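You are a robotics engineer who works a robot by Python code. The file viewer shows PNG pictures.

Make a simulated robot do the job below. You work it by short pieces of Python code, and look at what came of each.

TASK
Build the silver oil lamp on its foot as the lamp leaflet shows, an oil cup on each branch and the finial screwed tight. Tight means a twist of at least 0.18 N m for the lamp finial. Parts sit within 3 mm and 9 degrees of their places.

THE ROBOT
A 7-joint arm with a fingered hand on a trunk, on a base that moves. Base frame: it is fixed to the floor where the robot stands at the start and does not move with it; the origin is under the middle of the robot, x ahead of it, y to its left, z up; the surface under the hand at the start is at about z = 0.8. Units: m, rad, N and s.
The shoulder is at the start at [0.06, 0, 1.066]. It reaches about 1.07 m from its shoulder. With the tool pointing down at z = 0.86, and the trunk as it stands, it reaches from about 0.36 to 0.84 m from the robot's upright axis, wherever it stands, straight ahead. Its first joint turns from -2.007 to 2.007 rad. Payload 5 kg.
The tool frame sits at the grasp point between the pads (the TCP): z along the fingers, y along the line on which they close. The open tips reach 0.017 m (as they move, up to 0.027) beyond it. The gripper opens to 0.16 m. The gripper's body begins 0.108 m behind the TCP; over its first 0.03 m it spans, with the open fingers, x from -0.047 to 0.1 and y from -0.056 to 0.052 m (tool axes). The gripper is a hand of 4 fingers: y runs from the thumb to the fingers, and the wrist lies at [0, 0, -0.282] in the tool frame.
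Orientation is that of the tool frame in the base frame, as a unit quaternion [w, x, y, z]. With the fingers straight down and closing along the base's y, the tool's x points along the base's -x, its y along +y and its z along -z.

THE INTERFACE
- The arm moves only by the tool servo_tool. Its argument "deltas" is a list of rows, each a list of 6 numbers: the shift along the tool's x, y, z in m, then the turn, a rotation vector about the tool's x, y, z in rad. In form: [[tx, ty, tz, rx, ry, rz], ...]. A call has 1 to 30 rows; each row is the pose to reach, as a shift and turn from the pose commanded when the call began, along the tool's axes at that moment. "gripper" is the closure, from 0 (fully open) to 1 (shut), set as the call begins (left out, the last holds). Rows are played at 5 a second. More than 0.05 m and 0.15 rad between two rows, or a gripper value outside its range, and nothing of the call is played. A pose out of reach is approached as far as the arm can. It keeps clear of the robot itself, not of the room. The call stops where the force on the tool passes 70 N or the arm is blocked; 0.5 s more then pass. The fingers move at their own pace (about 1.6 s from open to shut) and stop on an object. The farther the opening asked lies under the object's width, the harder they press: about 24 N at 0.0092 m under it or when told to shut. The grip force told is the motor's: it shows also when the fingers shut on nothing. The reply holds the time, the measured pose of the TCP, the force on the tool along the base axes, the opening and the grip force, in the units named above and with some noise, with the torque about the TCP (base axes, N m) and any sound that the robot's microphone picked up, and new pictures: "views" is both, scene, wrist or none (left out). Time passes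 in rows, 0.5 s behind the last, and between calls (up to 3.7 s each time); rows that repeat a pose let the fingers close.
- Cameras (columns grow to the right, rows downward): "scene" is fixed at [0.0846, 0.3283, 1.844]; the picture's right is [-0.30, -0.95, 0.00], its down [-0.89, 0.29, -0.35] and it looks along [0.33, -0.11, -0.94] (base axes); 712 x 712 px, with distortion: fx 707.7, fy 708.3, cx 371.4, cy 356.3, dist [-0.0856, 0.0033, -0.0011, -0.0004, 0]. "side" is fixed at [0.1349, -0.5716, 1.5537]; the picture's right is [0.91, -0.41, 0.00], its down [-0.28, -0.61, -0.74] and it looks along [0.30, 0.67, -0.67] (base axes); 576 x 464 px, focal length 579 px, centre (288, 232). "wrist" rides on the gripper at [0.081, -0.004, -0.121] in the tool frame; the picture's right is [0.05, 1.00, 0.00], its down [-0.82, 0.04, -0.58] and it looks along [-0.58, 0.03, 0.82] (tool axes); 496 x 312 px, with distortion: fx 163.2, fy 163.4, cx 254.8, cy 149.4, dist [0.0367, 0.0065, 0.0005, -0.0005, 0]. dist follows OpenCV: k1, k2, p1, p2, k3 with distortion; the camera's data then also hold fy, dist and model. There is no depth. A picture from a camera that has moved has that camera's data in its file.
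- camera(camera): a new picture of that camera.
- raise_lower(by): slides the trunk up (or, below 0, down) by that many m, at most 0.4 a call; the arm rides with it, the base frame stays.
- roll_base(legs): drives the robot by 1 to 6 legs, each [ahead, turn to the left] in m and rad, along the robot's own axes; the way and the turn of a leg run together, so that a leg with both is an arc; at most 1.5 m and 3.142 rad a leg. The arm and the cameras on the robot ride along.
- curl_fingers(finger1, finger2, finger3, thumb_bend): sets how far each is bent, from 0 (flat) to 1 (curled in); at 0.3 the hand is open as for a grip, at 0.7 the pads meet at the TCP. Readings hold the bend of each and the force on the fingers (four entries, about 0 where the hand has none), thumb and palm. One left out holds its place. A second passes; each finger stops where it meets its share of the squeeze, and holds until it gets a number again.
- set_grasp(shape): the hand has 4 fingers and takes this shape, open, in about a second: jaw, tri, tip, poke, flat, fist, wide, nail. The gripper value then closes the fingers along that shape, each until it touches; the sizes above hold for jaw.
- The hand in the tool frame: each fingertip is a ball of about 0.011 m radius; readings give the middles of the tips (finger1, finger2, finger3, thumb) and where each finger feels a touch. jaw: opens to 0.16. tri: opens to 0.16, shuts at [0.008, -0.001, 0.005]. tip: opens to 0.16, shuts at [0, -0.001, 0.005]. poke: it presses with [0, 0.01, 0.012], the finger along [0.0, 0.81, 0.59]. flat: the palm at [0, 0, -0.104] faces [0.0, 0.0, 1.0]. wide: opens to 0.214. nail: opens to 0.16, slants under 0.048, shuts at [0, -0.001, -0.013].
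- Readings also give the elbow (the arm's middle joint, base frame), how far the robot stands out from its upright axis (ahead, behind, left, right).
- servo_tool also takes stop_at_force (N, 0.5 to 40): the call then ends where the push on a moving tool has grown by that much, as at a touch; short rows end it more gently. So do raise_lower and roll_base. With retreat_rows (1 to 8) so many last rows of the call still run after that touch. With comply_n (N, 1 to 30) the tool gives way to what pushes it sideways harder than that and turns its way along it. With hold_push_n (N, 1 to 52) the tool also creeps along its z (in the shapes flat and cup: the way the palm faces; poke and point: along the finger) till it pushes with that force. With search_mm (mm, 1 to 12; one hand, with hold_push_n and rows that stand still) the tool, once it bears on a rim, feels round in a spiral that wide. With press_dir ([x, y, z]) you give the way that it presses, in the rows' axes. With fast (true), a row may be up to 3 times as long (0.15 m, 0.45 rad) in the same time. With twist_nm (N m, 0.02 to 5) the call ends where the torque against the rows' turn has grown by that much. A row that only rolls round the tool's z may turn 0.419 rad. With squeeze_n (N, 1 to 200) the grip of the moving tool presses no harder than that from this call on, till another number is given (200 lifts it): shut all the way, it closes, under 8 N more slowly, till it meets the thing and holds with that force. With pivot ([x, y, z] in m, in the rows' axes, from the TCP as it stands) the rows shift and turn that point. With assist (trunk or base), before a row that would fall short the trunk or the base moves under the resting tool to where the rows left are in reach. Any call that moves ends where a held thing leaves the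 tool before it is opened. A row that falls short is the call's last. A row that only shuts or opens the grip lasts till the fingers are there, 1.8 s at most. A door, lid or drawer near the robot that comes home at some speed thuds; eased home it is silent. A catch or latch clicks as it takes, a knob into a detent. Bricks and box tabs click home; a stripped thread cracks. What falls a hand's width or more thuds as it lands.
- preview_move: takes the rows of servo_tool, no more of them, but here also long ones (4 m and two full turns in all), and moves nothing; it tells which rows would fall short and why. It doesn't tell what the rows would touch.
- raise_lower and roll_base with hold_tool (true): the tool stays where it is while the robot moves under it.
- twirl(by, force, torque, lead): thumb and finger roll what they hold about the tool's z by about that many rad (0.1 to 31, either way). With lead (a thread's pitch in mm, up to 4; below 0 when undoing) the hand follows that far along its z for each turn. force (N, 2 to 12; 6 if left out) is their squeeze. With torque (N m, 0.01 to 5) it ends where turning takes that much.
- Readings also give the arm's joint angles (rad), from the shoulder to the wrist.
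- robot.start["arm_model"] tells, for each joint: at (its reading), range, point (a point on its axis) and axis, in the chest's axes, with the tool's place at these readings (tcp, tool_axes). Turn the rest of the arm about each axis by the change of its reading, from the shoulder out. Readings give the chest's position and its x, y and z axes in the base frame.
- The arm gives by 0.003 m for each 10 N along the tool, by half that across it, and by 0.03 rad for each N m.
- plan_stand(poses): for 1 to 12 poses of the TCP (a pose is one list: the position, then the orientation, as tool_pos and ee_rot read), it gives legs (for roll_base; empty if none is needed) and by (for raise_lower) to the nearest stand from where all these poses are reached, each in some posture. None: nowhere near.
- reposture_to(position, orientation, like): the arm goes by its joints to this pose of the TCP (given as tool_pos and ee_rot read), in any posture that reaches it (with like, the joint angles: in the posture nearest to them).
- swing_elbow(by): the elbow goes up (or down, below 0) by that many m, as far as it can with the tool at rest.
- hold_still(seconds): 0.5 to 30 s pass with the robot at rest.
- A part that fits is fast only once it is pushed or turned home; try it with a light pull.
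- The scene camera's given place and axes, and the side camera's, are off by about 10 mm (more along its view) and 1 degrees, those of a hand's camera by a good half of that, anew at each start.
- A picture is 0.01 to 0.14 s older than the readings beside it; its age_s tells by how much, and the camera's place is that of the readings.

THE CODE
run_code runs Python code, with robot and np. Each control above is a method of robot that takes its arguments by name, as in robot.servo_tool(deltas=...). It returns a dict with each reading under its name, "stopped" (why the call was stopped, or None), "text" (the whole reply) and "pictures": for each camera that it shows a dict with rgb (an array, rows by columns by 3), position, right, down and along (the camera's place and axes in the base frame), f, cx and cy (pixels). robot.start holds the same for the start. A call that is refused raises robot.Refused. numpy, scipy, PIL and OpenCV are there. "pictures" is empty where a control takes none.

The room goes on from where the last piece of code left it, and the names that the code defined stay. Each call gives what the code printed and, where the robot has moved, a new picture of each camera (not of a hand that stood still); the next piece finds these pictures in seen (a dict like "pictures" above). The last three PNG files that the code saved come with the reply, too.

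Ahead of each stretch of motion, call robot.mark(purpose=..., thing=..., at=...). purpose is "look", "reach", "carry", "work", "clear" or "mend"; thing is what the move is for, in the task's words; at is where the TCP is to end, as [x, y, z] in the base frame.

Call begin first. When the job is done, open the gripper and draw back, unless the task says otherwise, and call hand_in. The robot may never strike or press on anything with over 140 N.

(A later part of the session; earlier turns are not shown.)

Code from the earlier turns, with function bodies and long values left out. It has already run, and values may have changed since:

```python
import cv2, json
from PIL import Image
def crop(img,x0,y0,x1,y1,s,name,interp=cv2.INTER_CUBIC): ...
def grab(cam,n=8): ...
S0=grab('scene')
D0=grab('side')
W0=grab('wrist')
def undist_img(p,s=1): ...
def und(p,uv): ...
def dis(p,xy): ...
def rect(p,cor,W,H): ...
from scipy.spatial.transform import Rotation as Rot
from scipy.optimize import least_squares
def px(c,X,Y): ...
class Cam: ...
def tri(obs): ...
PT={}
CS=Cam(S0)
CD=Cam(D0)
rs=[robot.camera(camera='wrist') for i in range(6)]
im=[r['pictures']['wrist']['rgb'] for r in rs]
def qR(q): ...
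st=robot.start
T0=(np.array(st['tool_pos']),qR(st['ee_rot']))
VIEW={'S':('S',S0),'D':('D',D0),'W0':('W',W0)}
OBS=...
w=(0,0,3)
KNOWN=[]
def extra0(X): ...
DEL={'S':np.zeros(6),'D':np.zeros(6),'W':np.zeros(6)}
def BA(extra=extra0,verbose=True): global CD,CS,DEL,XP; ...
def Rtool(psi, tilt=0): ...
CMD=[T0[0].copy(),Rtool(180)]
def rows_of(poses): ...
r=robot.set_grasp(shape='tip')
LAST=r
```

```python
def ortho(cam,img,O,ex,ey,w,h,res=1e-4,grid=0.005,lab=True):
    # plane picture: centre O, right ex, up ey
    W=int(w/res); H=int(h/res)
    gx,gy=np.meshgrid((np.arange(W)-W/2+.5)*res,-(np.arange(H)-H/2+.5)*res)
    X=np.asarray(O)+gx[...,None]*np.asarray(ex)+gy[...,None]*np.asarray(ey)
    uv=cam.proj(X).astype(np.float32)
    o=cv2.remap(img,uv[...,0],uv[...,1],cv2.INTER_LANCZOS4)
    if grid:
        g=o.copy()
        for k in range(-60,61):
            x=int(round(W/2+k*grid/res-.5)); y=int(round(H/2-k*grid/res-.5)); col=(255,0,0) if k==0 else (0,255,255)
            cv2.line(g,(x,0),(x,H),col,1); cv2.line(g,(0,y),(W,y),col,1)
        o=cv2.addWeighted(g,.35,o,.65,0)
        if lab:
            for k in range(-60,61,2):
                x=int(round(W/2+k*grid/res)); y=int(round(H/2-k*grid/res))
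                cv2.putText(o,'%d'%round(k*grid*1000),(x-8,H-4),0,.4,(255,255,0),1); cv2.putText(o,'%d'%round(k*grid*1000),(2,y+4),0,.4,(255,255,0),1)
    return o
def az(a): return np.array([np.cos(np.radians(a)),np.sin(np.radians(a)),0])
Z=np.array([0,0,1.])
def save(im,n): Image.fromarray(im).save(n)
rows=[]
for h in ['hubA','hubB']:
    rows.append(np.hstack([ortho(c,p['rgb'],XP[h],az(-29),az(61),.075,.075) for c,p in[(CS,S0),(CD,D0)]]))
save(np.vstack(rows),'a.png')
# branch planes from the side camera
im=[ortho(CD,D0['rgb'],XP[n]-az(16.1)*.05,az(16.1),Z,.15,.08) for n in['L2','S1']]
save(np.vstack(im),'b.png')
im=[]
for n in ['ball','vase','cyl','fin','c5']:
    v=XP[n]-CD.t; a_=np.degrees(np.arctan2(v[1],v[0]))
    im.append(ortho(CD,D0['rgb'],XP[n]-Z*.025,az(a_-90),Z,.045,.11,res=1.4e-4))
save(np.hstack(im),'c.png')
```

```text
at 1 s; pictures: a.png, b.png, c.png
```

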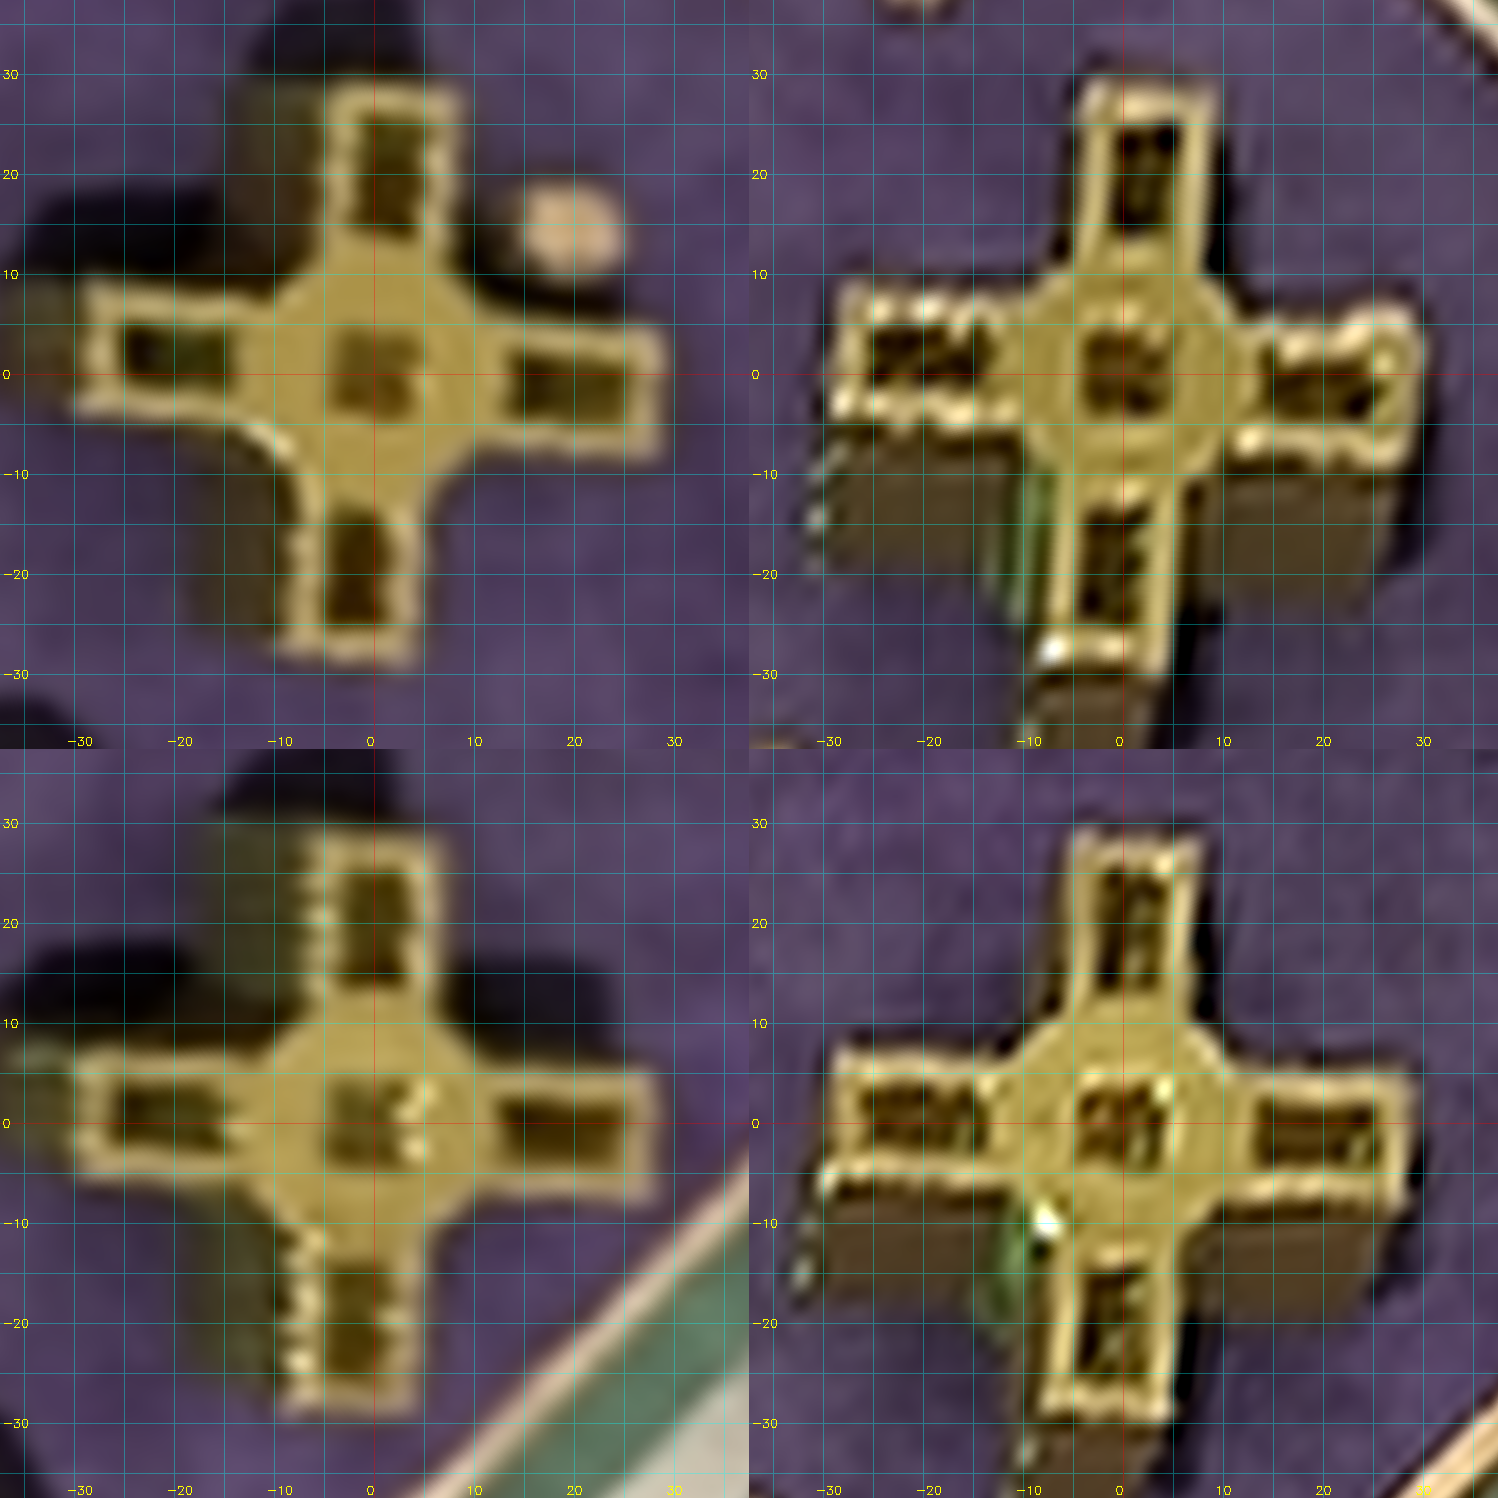

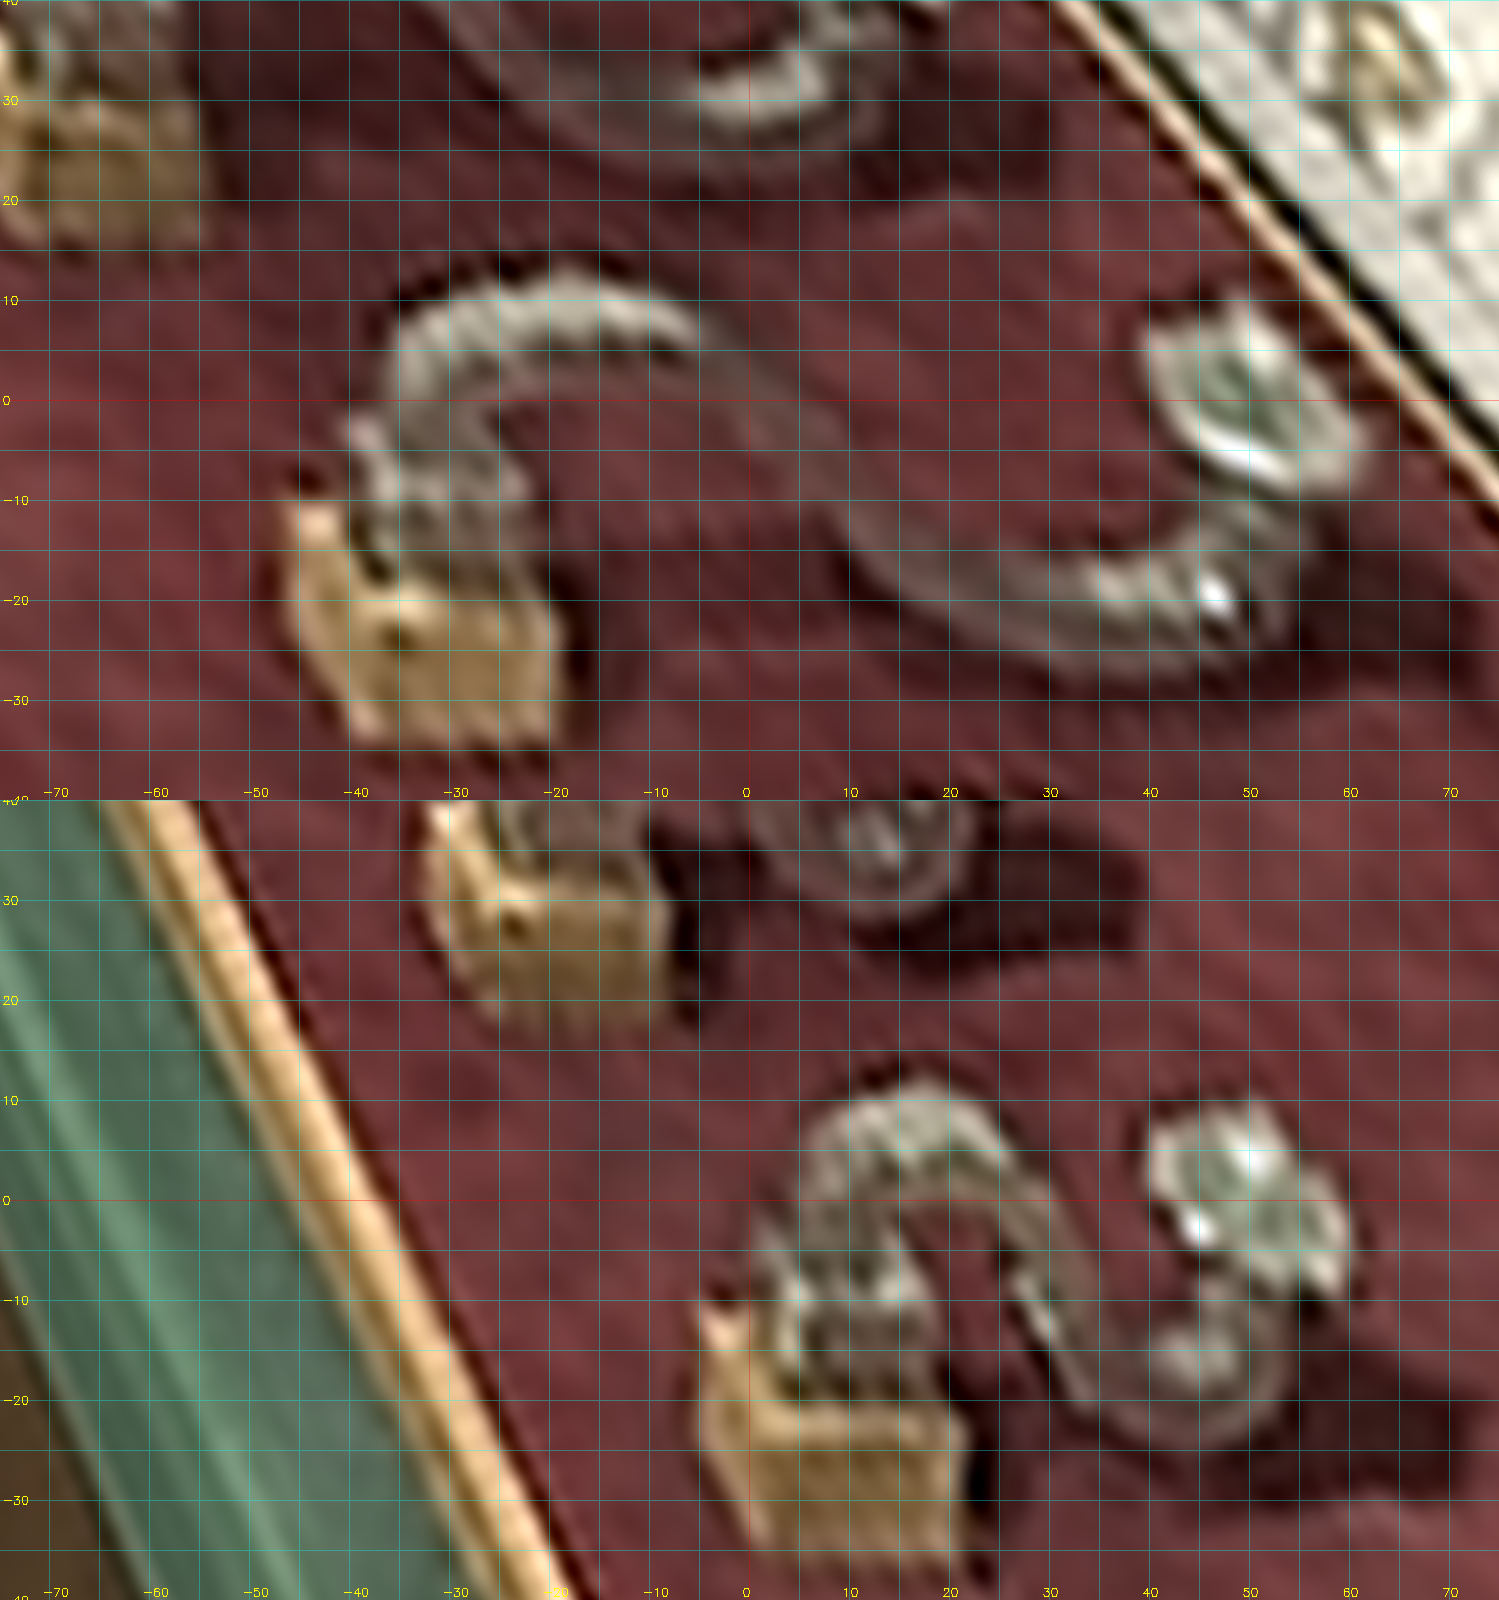

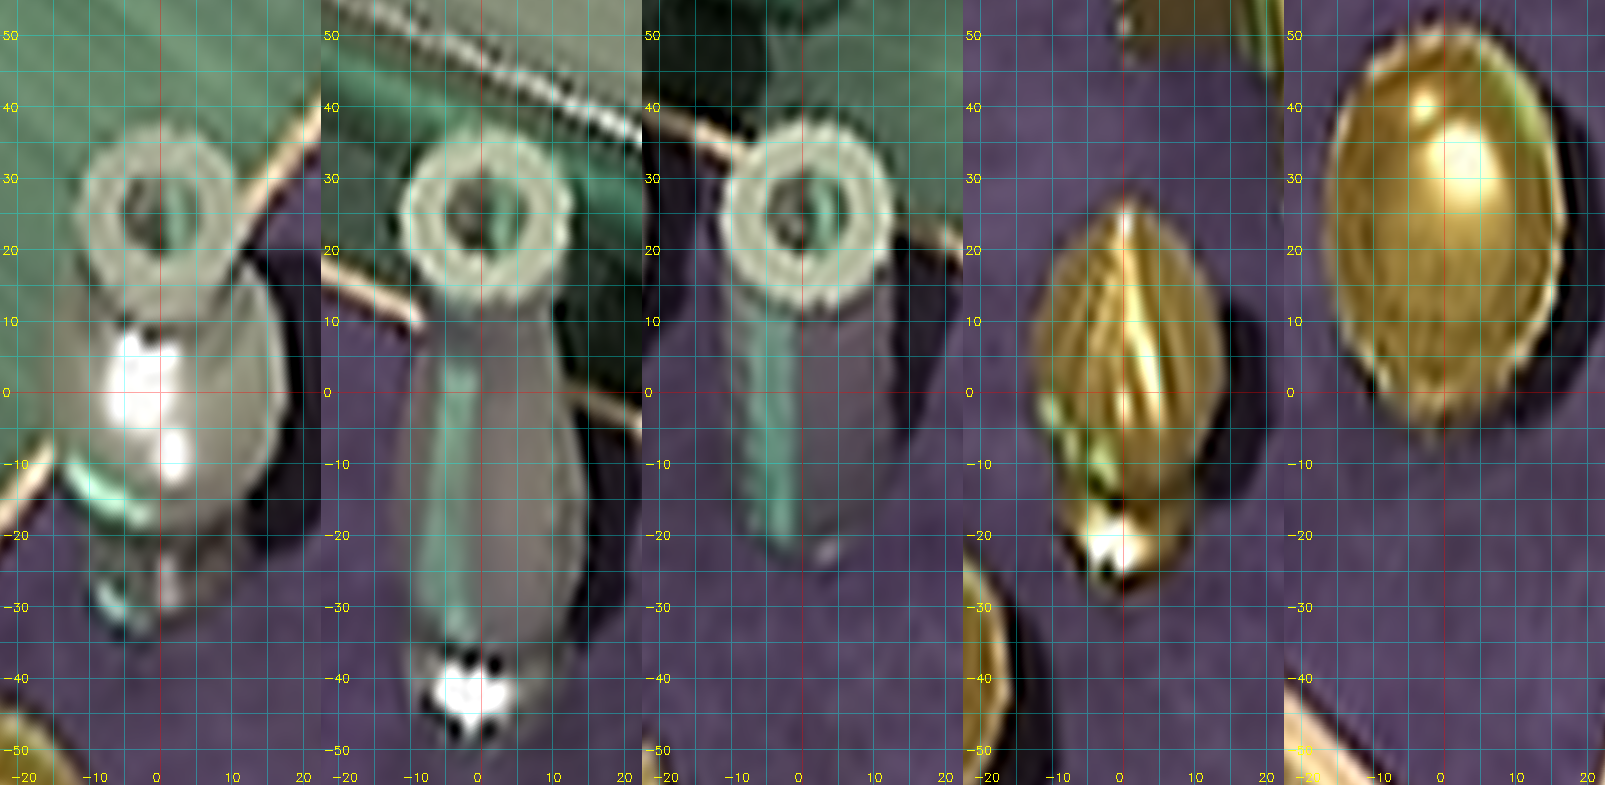

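```python
from scipy.interpolate import BSpline
def path(wps,vmax=0.035,wmax=0.125,rad=0.04,nmin=3,start=None):
    # wps: list of (pos, psi, tilt); corners rounded, eased timing
    s0=start if start is not None else STATE
    Q=[np.r_[s0[0],s0[1],s0[2]]]+[np.r_[w[0],w[1],w[2]] for w in wps]
    Q=[np.array(q,float) for q in Q]; pts=[Q[0]]
    for i in range(1,len(Q)-1):
        a,b,c=Q[i-1],Q[i],Q[i+1]
        fa=min(.5,rad/max(np.linalg.norm(b[:3]-a[:3]),1e-6)); fc=min(.5,rad/max(np.linalg.norm(c[:3]-b[:3]),1e-6))
        p0=b+(a-b)*fa; p2=b+(c-b)*fc
        pts+=list(np.linspace(pts[-1],p0,20)[1:])
        for t in np.linspace(0,1,20)[1:]: pts.append((1-t)**2*p0+2*t*(1-t)*b+t*t*p2)
    pts+=list(np.linspace(pts[-1],Q[-1],20)[1:]); pts=np.array(pts)
    d=np.diff(pts,axis=0); ds=np.maximum(np.linalg.norm(d[:,:3],axis=1)/vmax,np.radians(np.linalg.norm(d[:,3:],axis=1))/wmax)+1e-9
    s=np.r_[0,np.cumsum(ds)]; n=max(nmin,int(np.ceil(s[-1]+2.5)))
    k=np.arange(n)+.5; v=np.minimum(1,np.minimum(k/2.5,(n-k)/2.5)); u=np.cumsum(v)/v.sum()*s[-1]
    return np.array([[np.interp(x,s,pts[:,j]) for j in range(5)] for x in u])
STATE=[CMD[0].copy(),180.,0.]
LOG=[]
def pose_of(r): return np.array(r['tool_pos']),qR(r['ee_rot'])
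def brief(r):
    p,R=pose_of(r); e=Rot.from_matrix(R@CMD[1].T).as_rotvec()
    print('t',r['time'],'pos',p,'err mm',(p-CMD[0])*1e3,'rot',e,'F',r['contact_force'],'M',r['moment'],'w',r['grip_width'],'gf',r['gripper_force'],'stop',r['stopped'])
    print('   tips',r['fingertips'][1],r['fingertips'][3],'ff',r['finger forces'],'q',r['joint angles'])
    ex=[l for l in r['text'].split('\n') if l.split(':')[0] not in ('time','tool_pos','ee_rot','contact_force','moment','grip_width','gripper_force','shape','bend','finger forces','fingertips','joint angles','elbow','trunk travel left (down, up)','robot x, y, heading','stands out','chest position','chest axes')]
    if ex: print('   ',ex)
def play(q,quiet=False,**kw):
    global LAST,STATE,CMD
    q=np.array(q); assert len(q)<=30,len(q)
    poses=[(x[:3],Rtool(x[3],x[4])) for x in q]
    r=robot.servo_tool(deltas=rows_of(poses),**kw); LAST=r; LOG.append(r)
    CMD=[poses[-1][0].copy(),poses[-1][1]]; STATE=[q[-1,:3].copy(),q[-1,3],q[-1,4]]
    if not quiet: brief(r)
    return r
def go(wps,vmax=0.035,wmax=0.125,rad=0.04,nmin=3,**kw):
    return play(path(wps,vmax,wmax,rad,nmin),**kw)
def snap(name,n=3):
    v={k:grab(c,n if c!='wrist' else 2) for k,c in [('S','scene'),('D','side'),('W','wrist')]}; v['r']=LAST; SN[name]=v; return v
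SN={}
robot.mark(purpose='reach',thing='ball spacer',at=[0.525,-0.009,0.845])
r=go([([0.527,-0.006,0.925],151,33)],gripper=0.62)
print(r['text'])
v=snap('b0')
p,R=pose_of(r); print(R.T@(v['W']['position']-p), R.T@v['W']['along'], R.T@v['W']['right'])
crop(v['W']['rgb'],0,0,496,312,3,'a.png',cv2.INTER_LANCZOS4)
```

```text
t 3.2 pos [ 0.528  -0.0048  0.924 ] err mm [ 1.   1.2 -1. ] rot [-0.0004 -0.0021  0.0002] F [0.8, 0.8, -0.5] M [0.02, 0.0, 0.04] w 0.0632 gf 0.0 stop None
   tips [-0.001, 0.0402, 0.006] [0.0006, -0.0459, 0.004] ff [0.0, 0.0, 0.0, 0.1, 0.0, 0.1] q [-0.154, 0.077, 0.052, 2.414, -1.234, 0.476, 0.009]
    ["joints allow a turn about the tool's z of: [2.967, -2.967]"]
time: 3.2
tool_pos: [0.528, -0.0048, 0.924]
ee_rot: [0.276, 0.24, 0.928, -0.071]
contact_force: [0.8, 0.8, -0.5]
moment: [0.02, 0.0, 0.04]
grip_width: 0.0632
gripper_force: 0.0
shape: tip
bend: [0.01, 0.55, 0.01, 0.53]
finger forces: [0.0, 0.0, 0.0, 0.1, 0.0, 0.1]
fingertips: [[0.0305, 0.1252, -0.015], [-0.001, 0.0402, 0.006], [-0.0299, 0.1249, -0.0148], [0.0006, -0.0459, 0.004]]
joint angles: [-0.154, 0.077, 0.052, 2.414, -1.234, 0.476, 0.009]
elbow: [0.1265, 0.0107, 1.4483]
joints allow a turn about the tool's z of: [2.967, -2.967]
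trunk travel left (down, up): [-0.675, 0.315]
robot x, y, heading: [-0.0026, 0.0006, 0.002]
stands out: [0.618, 0.302, 0.345, 0.345]
chest position: [0.0003, -0.0001, 1.0657]
chest axes: [[1.0, 0.0, 0.0], [0.0, 1.0, -0.0001], [0.0, 0.0001, 1.0]]
[ 0.081  -0.0056 -0.1218] [-0.5765  0.0323  0.8164] [ 0.0516  0.9986 -0.0031]
at 3 s; pictures: scene, wrist, side, a.png
```

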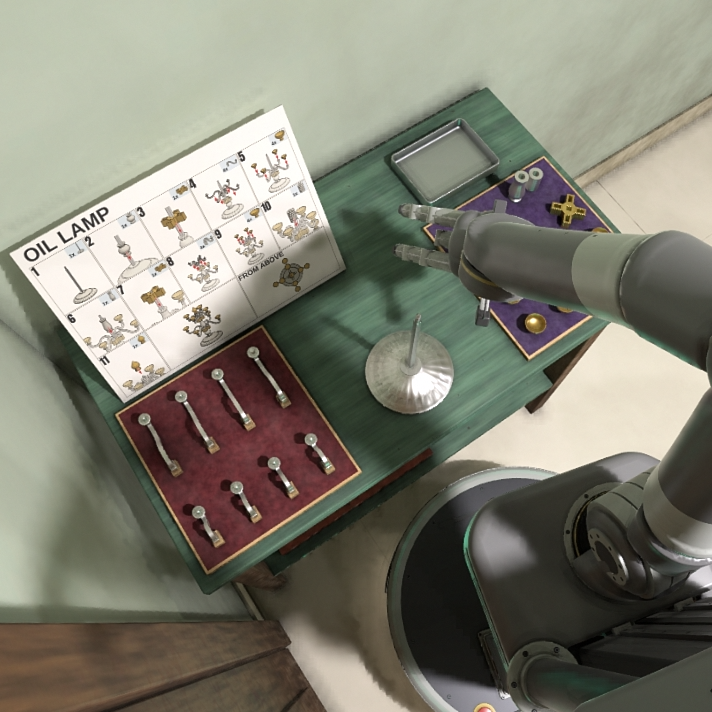

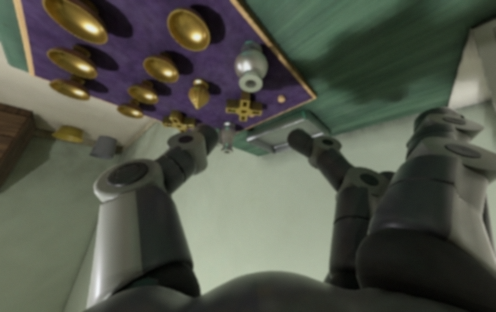

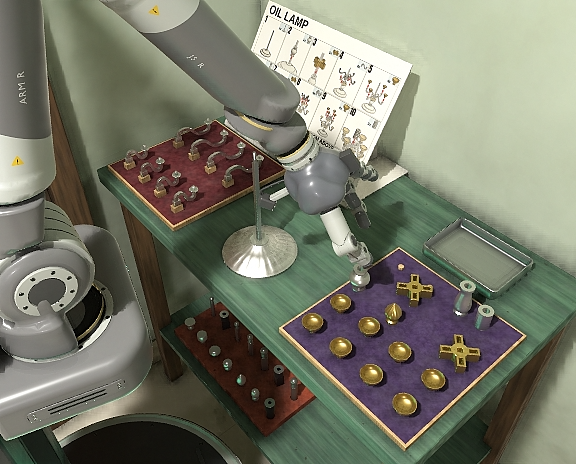

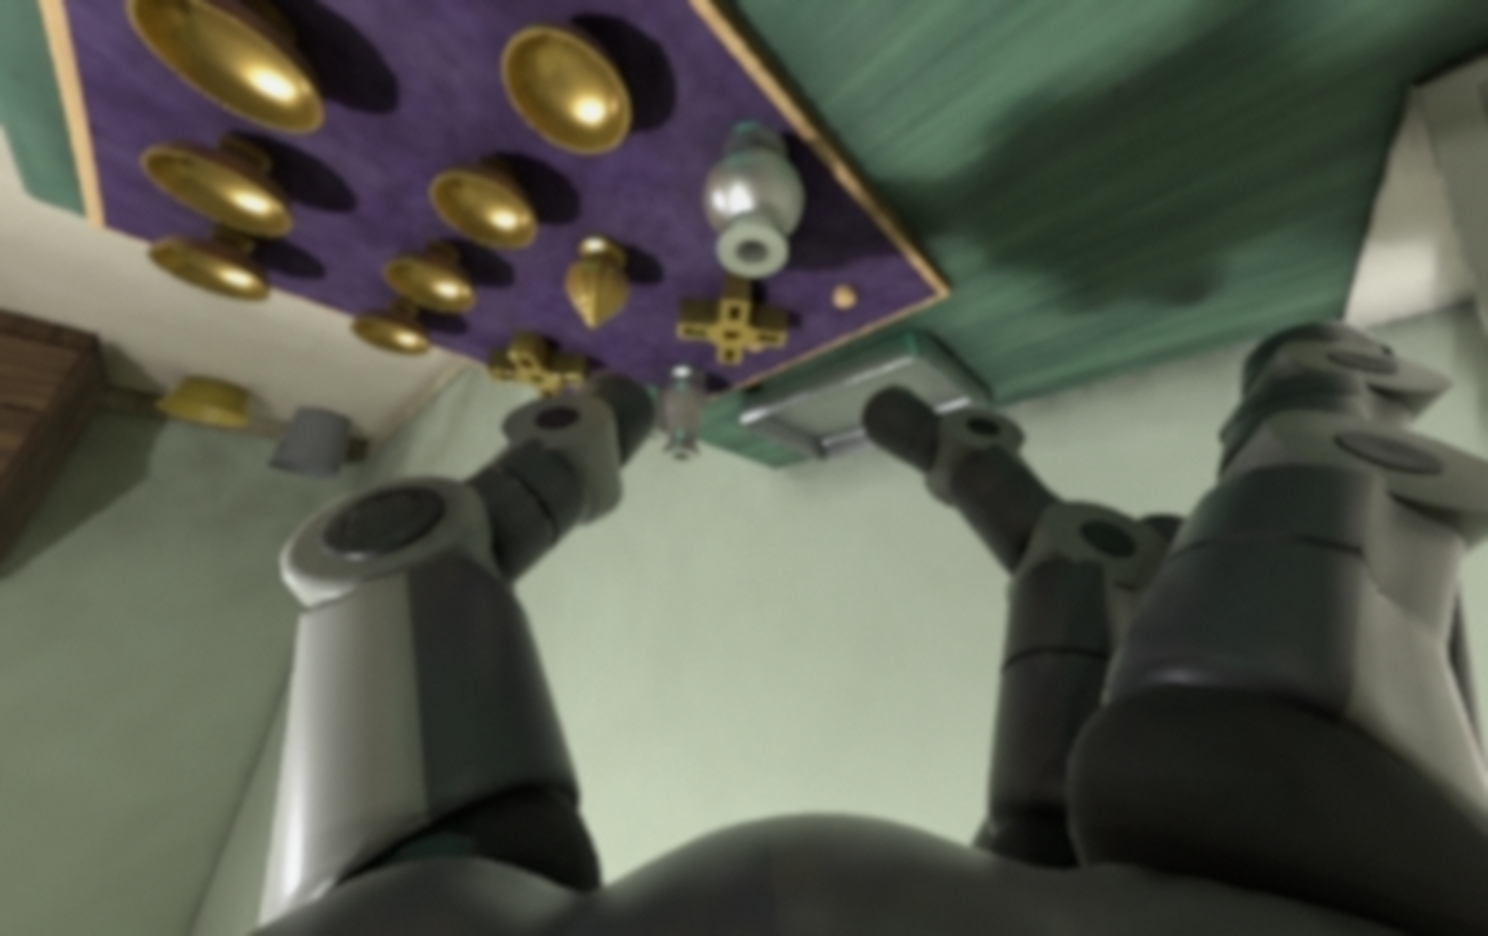

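```python
print(seen['wrist']['position'],v['W']['position'],robot.start['pictures']['wrist']['position'])
r=robot.hold_still(seconds=0.5); brief(r); LAST=r
w_=robot.camera(camera='wrist')['pictures']['wrist']; print(w_['position'])
p,R=pose_of(r); print(R.T@(w_['position']-p))
def overlay(cam,img,pts,c,name=None):
    x0,y0,x1,y1,s=c
    o=cv2.resize(img[y0:y1,x0:x1],None,fx=s,fy=s,interpolation=cv2.INTER_LANCZOS4)
    for n,X in pts.items():
        X=np.asarray(X); uv=(cam.proj(X)-[x0,y0]+.5)*s-.5
        if X.ndim==1:
            if ((X-cam.t)@cam.R)[2]<0.01 or np.abs(uv).max()>1e4: continue
            q=tuple(np.round(uv).astype(int)); cv2.drawMarker(o,q,(255,0,0),cv2.MARKER_CROSS,9,1); cv2.putText(o,n,(q[0]+8,q[1]-8),0,.45,(0,255,255),1)
        else: cv2.polylines(o,[np.round(uv*16).astype(np.int32)],False,(255,0,0),1,cv2.LINE_AA,4)
    if name: save(o,name)
    return o
cw=Cam(v['W'],DEL['W'])
overlay(cw,v['W']['rgb'],{k:x for k,x in XP.items() if k[0]!='h' or k[:3]=='hub'},(20,0,330,165,5),'a.png');
crop(v['D']['rgb'],240,120,410,310,7,'b.png',cv2.INTER_LANCZOS4)
crop(v['S']['rgb'],385,185,535,335,8,'c.png',cv2.INTER_LANCZOS4)
```

```text
[0.4077 0.0554 0.9817] [0.4077 0.0554 0.9817] [0.5107 0.0915 1.1831]
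t 3.7 pos [ 0.5282 -0.0047  0.9242] err mm [ 1.2  1.3 -0.8] rot [-0.0009 -0.002   0.0021] F [-0.7, -0.1, -0.5] M [-0.01, 0.02, 0.0] w 0.0623 gf 0.0 stop None
   tips [-0.0004, 0.0414, 0.0064] [-0.0008, -0.0439, 0.0042] ff [0.0, 0.0, 0.0, 0.0, 0.0, 0.1] q [-0.154, 0.077, 0.052, 2.412, -1.232, 0.478, 0.007]
    ['mean force: [0.22, -0.08, 0.07]']
[0.4078 0.0556 0.9818]
[ 0.0812 -0.0053 -0.1218]
at 4 s; pictures: scene, wrist, side, a.png, b.png, c.png
```

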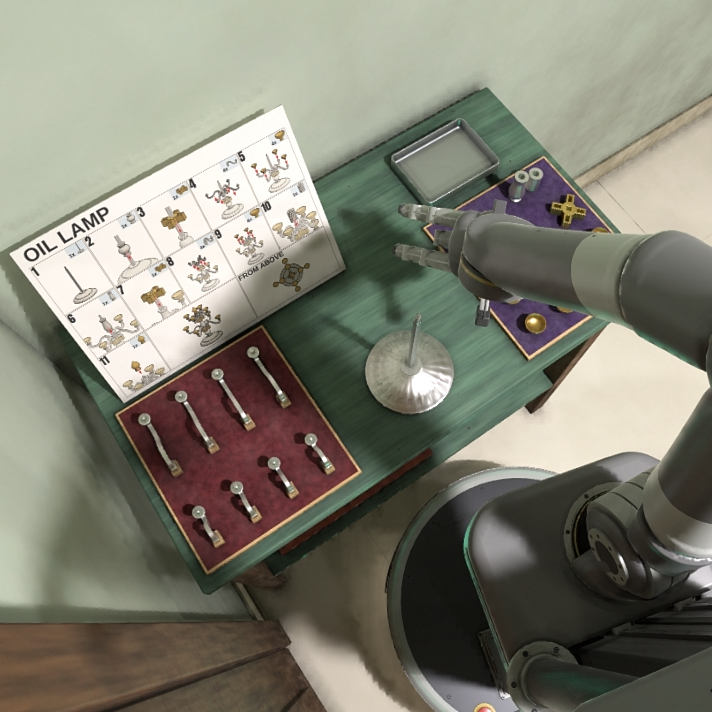

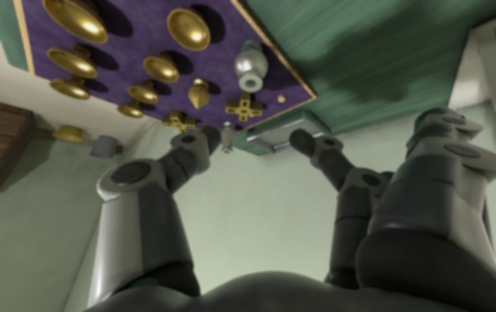

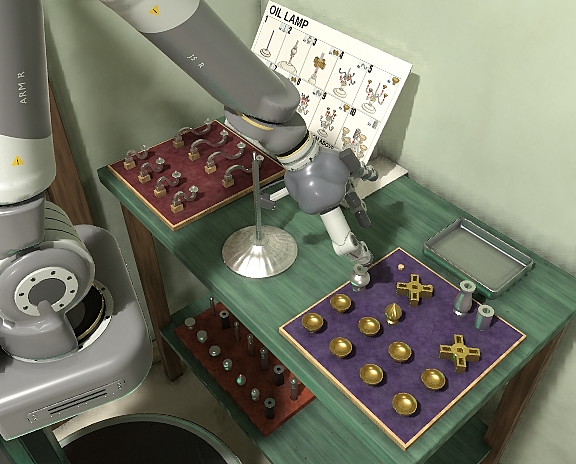

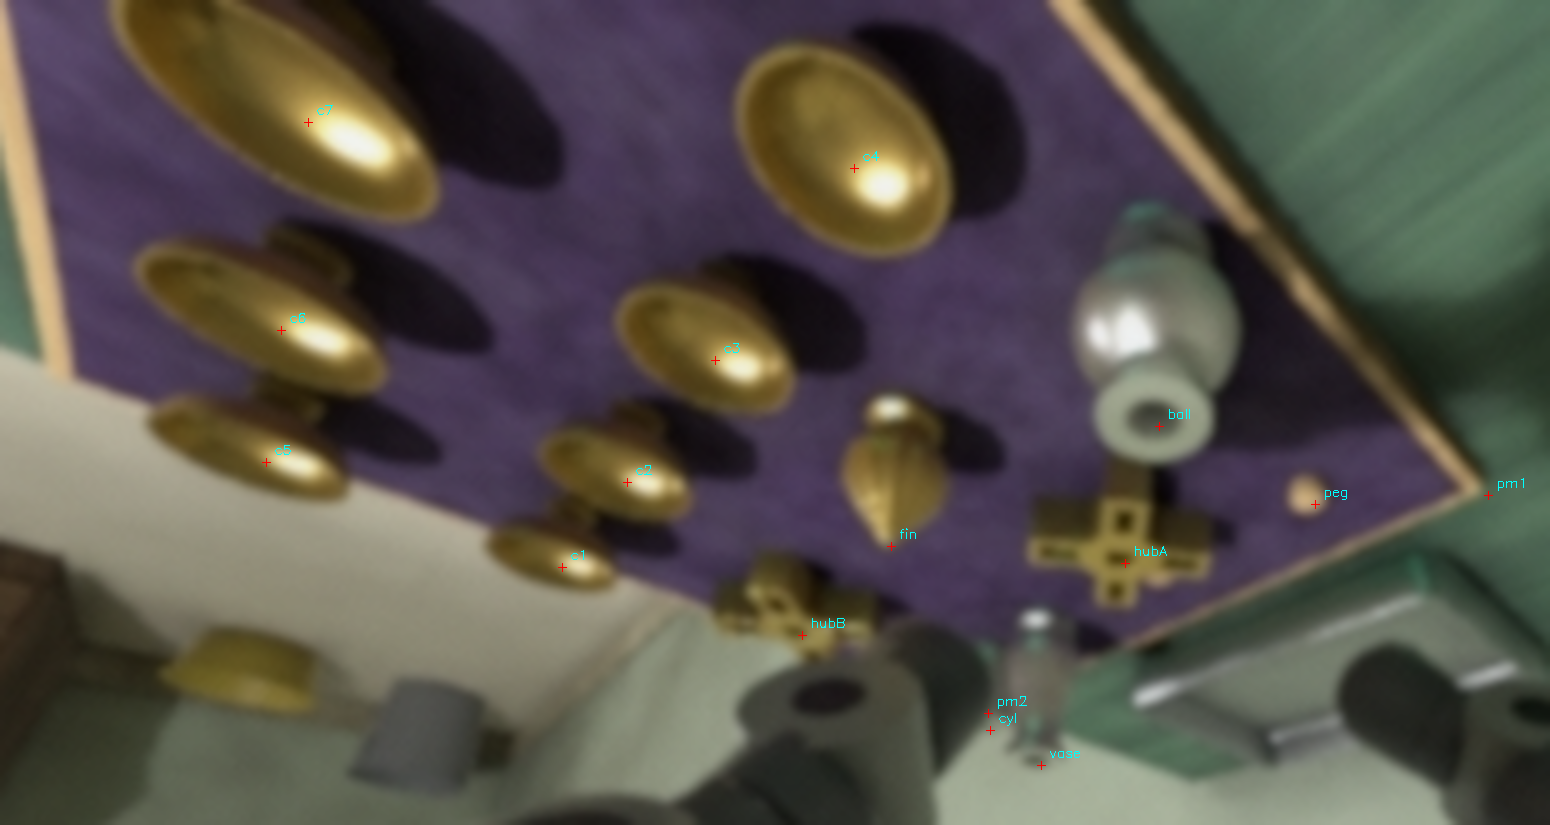

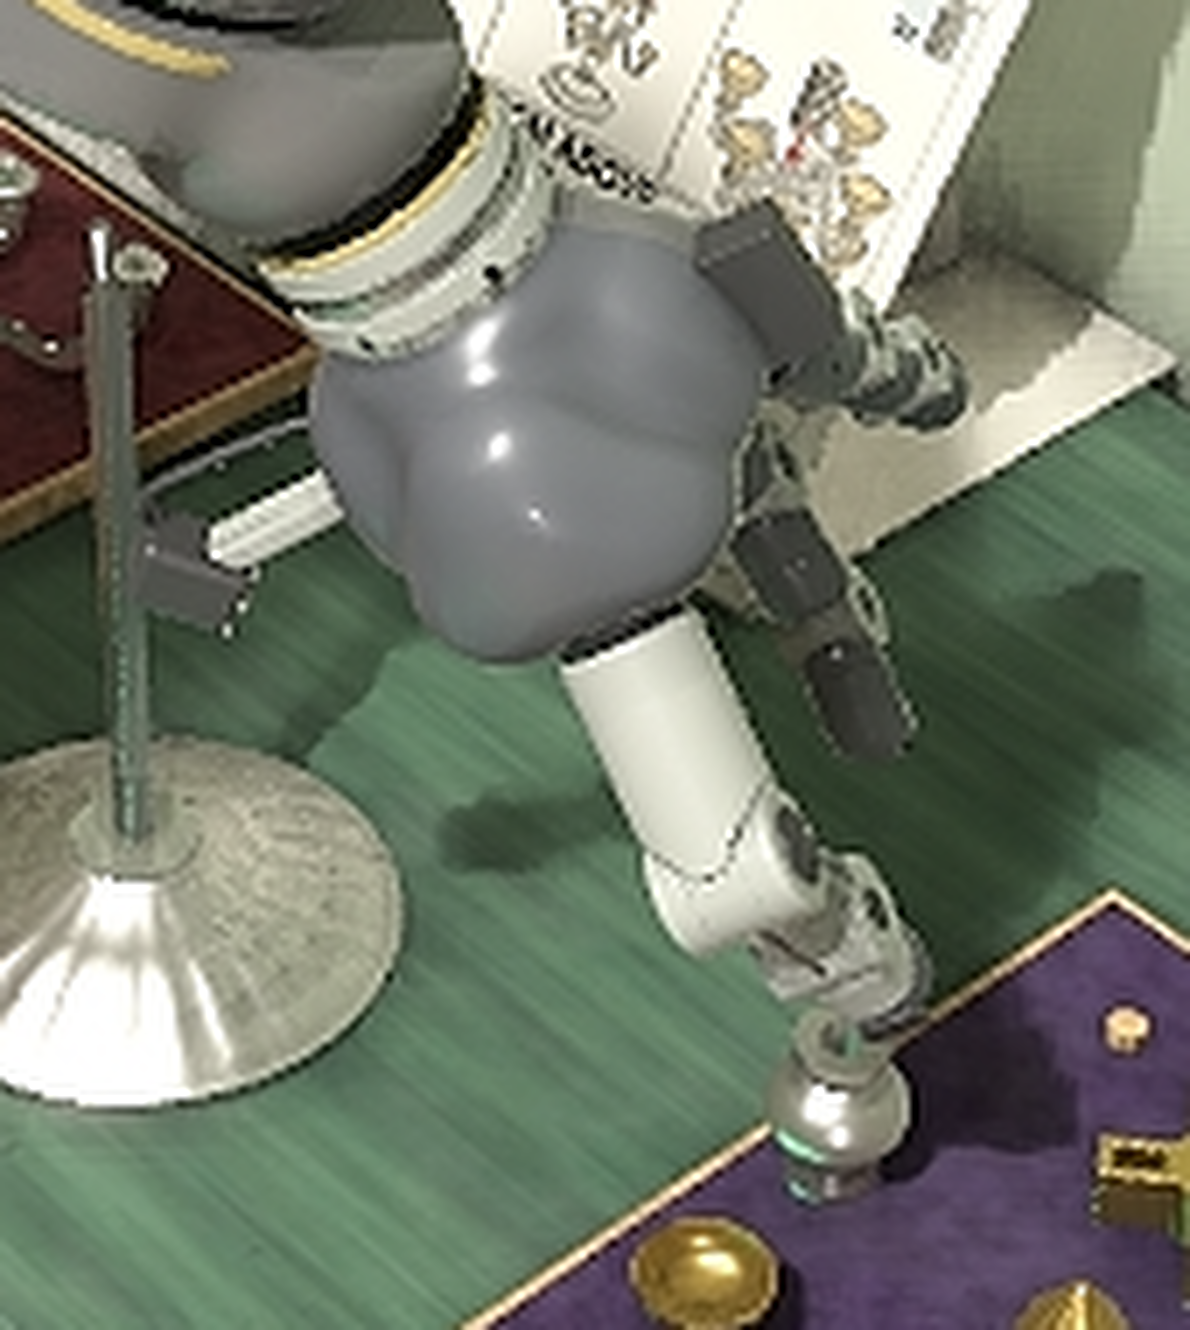

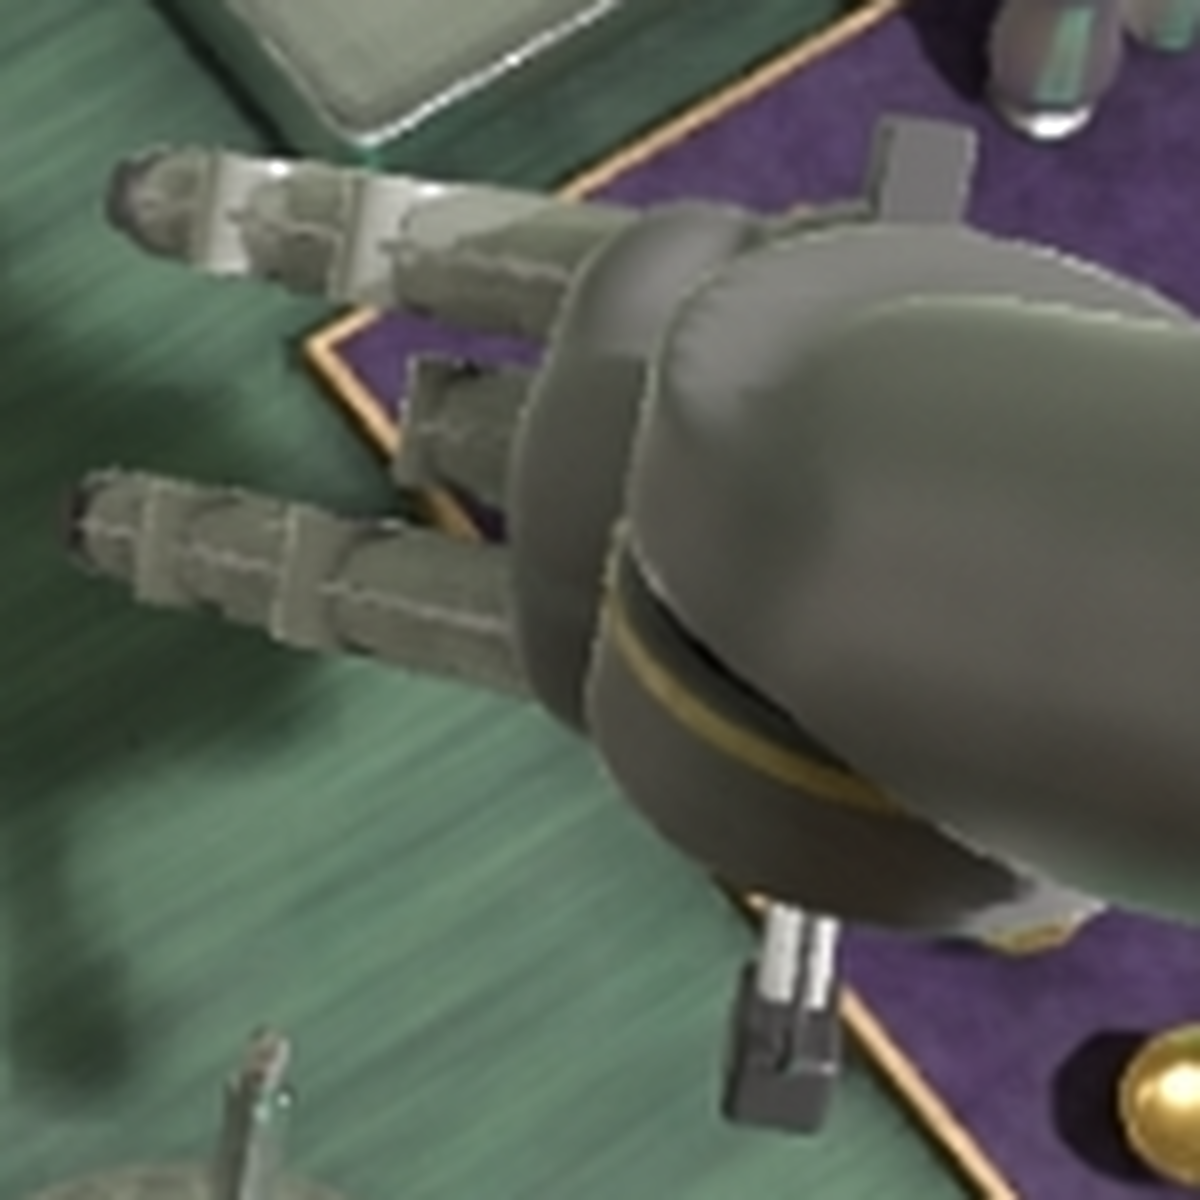

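```python
from scipy.ndimage import map_coordinates, gaussian_filter1d
def samp(F,uv): return map_coordinates(F,[uv[...,1],uv[...,0]],order=3,mode='nearest')
def gold(img): f=img.astype(float); return (f[...,0]+f[...,1])/2-f[...,2]
def lum(img): return img.astype(float).mean(2)
def fit_circle(cam,F,C,R,angs=None,span=3.0,it=3,sign=-1,fixR=False):
    # edge fit of a level circle; gives the centre's pixel
    C=np.array(C,float); a=np.radians(np.arange(0,360,5) if angs is None else angs); e=np.c_[np.cos(a),np.sin(a),0*a]
    for k in range(it):
        P_=cam.proj(C+R*e); T=cam.proj(C+R*np.c_[np.cos(a+.01),np.sin(a+.01),0*a])-P_
        N=np.c_[T[:,1],-T[:,0]]; N/=np.linalg.norm(N,axis=1)[:,None]; N*=np.sign(((P_-cam.proj(C))*N).sum(1))[:,None]
        t=np.linspace(-span,span,61); pr=samp(F,P_[:,None]+t[None,:,None]*N[:,None]); g=gaussian_filter1d(pr,4,axis=1,order=1)*sign
        i=g.argmax(1); E=P_+t[i][:,None]*N; wgt=np.clip(g.max(1)/np.percentile(g.max(1),60),0,1)*((i>2)&(i<58))
        H,W=F.shape; wgt*=(E[:,0]>2)&(E[:,1]>2)&(E[:,0]<W-3)&(E[:,1]<H-3)
        def f(x): return np.r_[wgt*(((cam.proj(C+[x[0],x[1],0]+R*e)-E)*N).sum(1)+x[2]),x[2]*(10 if fixR else .5)]
        s=least_squares(f,np.zeros(3),loss='soft_l1',f_scale=.2,x_scale=[1e-3,1e-3,1]); C[:2]+=s.x[:2]; span=max(1.8,span*.7)
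    return C,cam.proj(C),s.x[2],np.sqrt(np.mean(s.fun**2))
def setobs(view,n,uv,sg):
    global OBS
    OBS=[o for o in OBS if not(o[0]==view and o[1]==n)]; OBS.append((view,n,np.array(uv,float),sg))
VIEW['Wb0']=('W',SN['b0']['W'])
c=(20,0,5)
for n,xy,sg in [('ball',(1153,418),.3),('hubA',(1120,557),.3),('peg',(1305,497),.4),('pm1',(1484,488),.6),('fin',(885,544),.6),('vase',(1037,762),.4)]: setobs('Wb0',n,px(c,*xy),sg)
BA(verbose=False)
for vw in ['S','D','Wb0','W0']:
    t,p=VIEW[vw]; cam=Cam(p,DEL[t]); F=gold(p['rgb'])
    for i in range(1,9):
        n='c%d'%i; uv=cam.proj(XP[n])
        if uv[1]<8: continue
        C,uv2,b,rms=fit_circle(cam,F,XP[n],0.0165)
        print(vw,n,(C-XP[n])[:2]*1e3,uv2-uv,round(b,2),round(rms,2))
        setobs(vw,n,uv2,.2 if t!='W' else .35)
BA()
```

```text
S c1 [-0.3687  0.1735] [0.0004 0.2126] 0.28 0.16
S c2 [-0.2395 -0.0252] [0.0733 0.119 ] 0.36 0.14
S c3 [0.0946 0.3065] [-0.1951  0.0023] 0.33 0.09
S c4 [ 0.0378 -0.0275] [ 0.0068 -0.0252] 0.33 0.11
S c5 [-0.1307 -0.077 ] [0.0757 0.0549] 0.3 0.14
S c6 [ 0.1467 -0.083 ] [ 0.0081 -0.0919] 0.29 0.11
S c7 [-0.1829 -0.3479] [0.243  0.0379] 0.31 0.11
S c8 [-0.0307  0.0766] [-0.0368  0.031 ] 0.31 0.1
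D c1 [-0.0516 -0.0766] [0.0011 0.0548] 0.39 0.13
D c2 [-0.1332  0.1051] [-0.1139 -0.0217] 0.32 0.16
D c3 [0.3104 0.4908] [ 0.0126 -0.2936] 0.3 0.11
D c4 [0.1365 0.1348] [ 0.0347 -0.0848] 0.31 0.15
D c5 [0.0737 0.0062] [ 0.0427 -0.0236] 0.42 0.17
D c6 [0.1854 0.1957] [ 0.0418 -0.1512] 0.41 0.17
D c7 [-0.2697 -0.0869] [-0.1302  0.1047] 0.35 0.17
D c8 [-0.0684  0.2882] [-0.1203 -0.1169] 0.34 0.18
Wb0 c1 [-2.0415  1.6226] [-0.8279 -0.9222] 0.17 0.44
Wb0 c2 [ 0.1353 -0.8733] [-0.3007  0.2385] 0.44 0.3
Wb0 c3 [0.3695 0.0819] [0.364  0.2246] 0.57 0.25
Wb0 c4 [ 0.6994 -0.0713] [0.5855 0.8112] 0.89 0.15
Wb0 c5 [-0.8998  0.6658] [-0.7987 -0.6031] 0.25 0.52
Wb0 c6 [ 0.3564 -0.8434] [0.1177 0.5416] 0.65 0.3
Wb0 c7 [ 0.0156 -0.9286] [-0.5164  0.5169] 0.84 0.2
W0 c1 [-0.2829 -0.1827] [-0.2946 -0.2703] 0.5 0.27
cost 31.82614259905833 129 {'S': array([ 0.0002, -0.0027, -0.0135,  0.0014,  0.0098,  0.0104]), 'D': array([ 0.0058, -0.0046,  0.0029, -0.0022, -0.0005,  0.0098]), 'W': array([-0.    ,  0.0027, -0.0016, -0.0146,  0.0023,  0.0107])}
  res D rm2 [ 0.7238 -0.0329]
  res D h0_fp [0.101  1.0403]
  res W0 h0_tp [ 0.2782 -0.8344]
  res Wb0 peg [0.712  0.2933]
  res Wb0 c1 [0.3889 0.7447]
  res D known [0.2882 0.9645]
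  res D known [-0.5094 -2.2689]
L1 [0.5008 0.3748 0.8455] [0.0015 0.0015 0.0015]
L2 [0.4835 0.4356 0.8455] [0.0016 0.0016 0.0015]
L3 [0.4664 0.4966 0.8456] [0.0018 0.0018 0.0015]
L4 [0.449  0.5574 0.8456] [0.002  0.0021 0.0015]
S1 [0.3422 0.3302 0.8467] [0.0016 0.0014 0.0015]
S2 [0.3251 0.391  0.8467] [0.0018 0.0016 0.0015]
S3 [0.3078 0.4517 0.8467] [0.0019 0.0018 0.0015]
S4 [0.2901 0.5127 0.8467] [0.0022 0.0021 0.0015]
ball [ 0.5241 -0.0097  0.8614] [0.001  0.0014 0.0011]
c1 [ 0.5222 -0.2255  0.8371] [0.0014 0.002  0.0012]
c2 [ 0.5051 -0.1645  0.8373] [0.0013 0.0018 0.0012]
c3 [ 0.488  -0.1035  0.8372] [0.0012 0.0016 0.0012]
c4 [ 0.4708 -0.0426  0.8372] [0.0011 0.0014 0.0012]
c5 [ 0.463  -0.2422  0.8372] [0.0016 0.002  0.0012]
c6 [ 0.4461 -0.1814  0.8373] [0.0015 0.0018 0.0012]
c7 [ 0.4289 -0.1203  0.8373] [0.0014 0.0017 0.0012]
c8 [ 0.4117 -0.0592  0.8372] [0.0013 0.0015 0.0012]
cyl [ 0.6609 -0.1642  0.8517] [0.0012 0.002  0.0013]
fin [ 0.5361 -0.0961  0.8582] [0.0013 0.0017 0.0014]
foot [0.4085 0.1516 0.8364] [0.0013 0.0013 0.0018]
h0_fd [0.5505 0.1811 1.0848] [0.0009 0.0012 0.0012]
h0_fp [0.5494 0.1667 1.1232] [0.001  0.0013 0.0011]
h0_td [0.5793 0.0113 1.0828] [0.001  0.0014 0.0011]
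h0_tp [0.5775 0.0284 1.1198] [0.0011 0.0014 0.0011]
hubA [ 0.5999 -0.0629  0.8333] [0.001  0.0016 0.0012]
hubB [ 0.5903 -0.199   0.8334] [0.0013 0.002  0.0012]
peg [ 0.6131 -0.0032  0.8211] [0.001  0.0015 0.0013]
pm1 [0.6404 0.045  0.8149] [0.0012 0.0015 0.0015]
pm2 [ 0.7123 -0.2112  0.8155] [0.0016 0.0023 0.0015]
pm3 [ 0.3653 -0.0328  0.8152] [0.0016 0.0016 0.0015]
rm1 [0.5535 0.3501 0.8154] [0.0015 0.0016 0.0015]
rm2 [0.4814 0.606  0.8155] [0.0023 0.0024 0.0016]
rm3 [0.2073 0.5285 0.8152] [0.0024 0.0023 0.0016]
rm4 [0.2799 0.2725 0.8154] [0.0018 0.0016 0.0015]
tip [0.4085 0.1517 1.0259] [0.0013 0.0013 0.0015]
vase [ 0.6484 -0.1264  0.8776] [0.0011 0.0019 0.0012]
at 4 s; pictures: none, as the robot has not moved
```

```python
NC=np.array([0.0813,-0.0041,-0.1208]); G=np.array([0,-0.0015,0.005])
RC=qR(SN['b0']['r']['ee_rot']).T@Cam(SN['b0']['W']).R
def campose(p=None):
    if p is None: p=robot.camera(camera='wrist')['pictures']['wrist']
    R=Cam(p).R@RC.T; return np.array(p['position'])-R@NC,R
_brief=brief
def brief(r):
    _brief(r); p,R=campose(); r['cp']=(p,R); print('   cam-derived err mm',(p-CMD[0])*1e3,'rot',Rot.from_matrix(R@CMD[1].T).as_rotvec())
def tcp_for(P,psi,tilt,g=None): return np.asarray(P,float)-Rtool(psi,tilt)@(G if g is None else g)
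Pg=np.r_[XP['ball'][:2],0.8395]
r=go([(tcp_for(Pg,151,33),151,33)],vmax=0.02,gripper=0.68)
v=snap('b1')
def circ(C,R,n=60): a=np.linspace(0,2*np.pi,n); return np.asarray(C)+R*np.c_[np.cos(a),np.sin(a),0*a]
cw=Cam(v['W'],DEL['W']); p,R=r['cp']
overlay(cw,v['W']['rgb'],{'top':circ(XP['ball'],.011),'ball':XP['ball'],'G':p+R@G,'f2':p+R@np.array(r['fingertips'][1]),'th':p+R@np.array(r['fingertips'][3]),'fin':XP['fin'],'hubA':XP['hubA'],'peg':XP['peg'],'vase':XP['vase'],'cyl':XP['cyl']},(160,70,340,210,8),'a.png');
```

```text
t 5.6 pos [ 0.5226 -0.0074  0.8434] err mm [ 0.203  -0.3373 -0.2934] rot [-0.0022 -0.0016 -0.0003] F [-0.4, -0.2, 0.5] M [-0.02, 0.0, 0.02] w 0.0507 gf 0.0 stop None
   tips [-0.0002, 0.035, 0.0063] [0.0, -0.0404, 0.0036] ff [0.0, 0.1, 0.1, 0.0, 0.0, 0.0] q [-0.195, 0.283, 0.005, 2.461, -1.847, 0.426, 0.691]
    ["joints allow a turn about the tool's z of: [2.443, -5.061]"]
   cam-derived err mm [-0.5802 -1.9941 -0.0124] rot [-0.0035 -0.0017  0.0009]
at 6 s; pictures: scene, wrist, side, a.png
```

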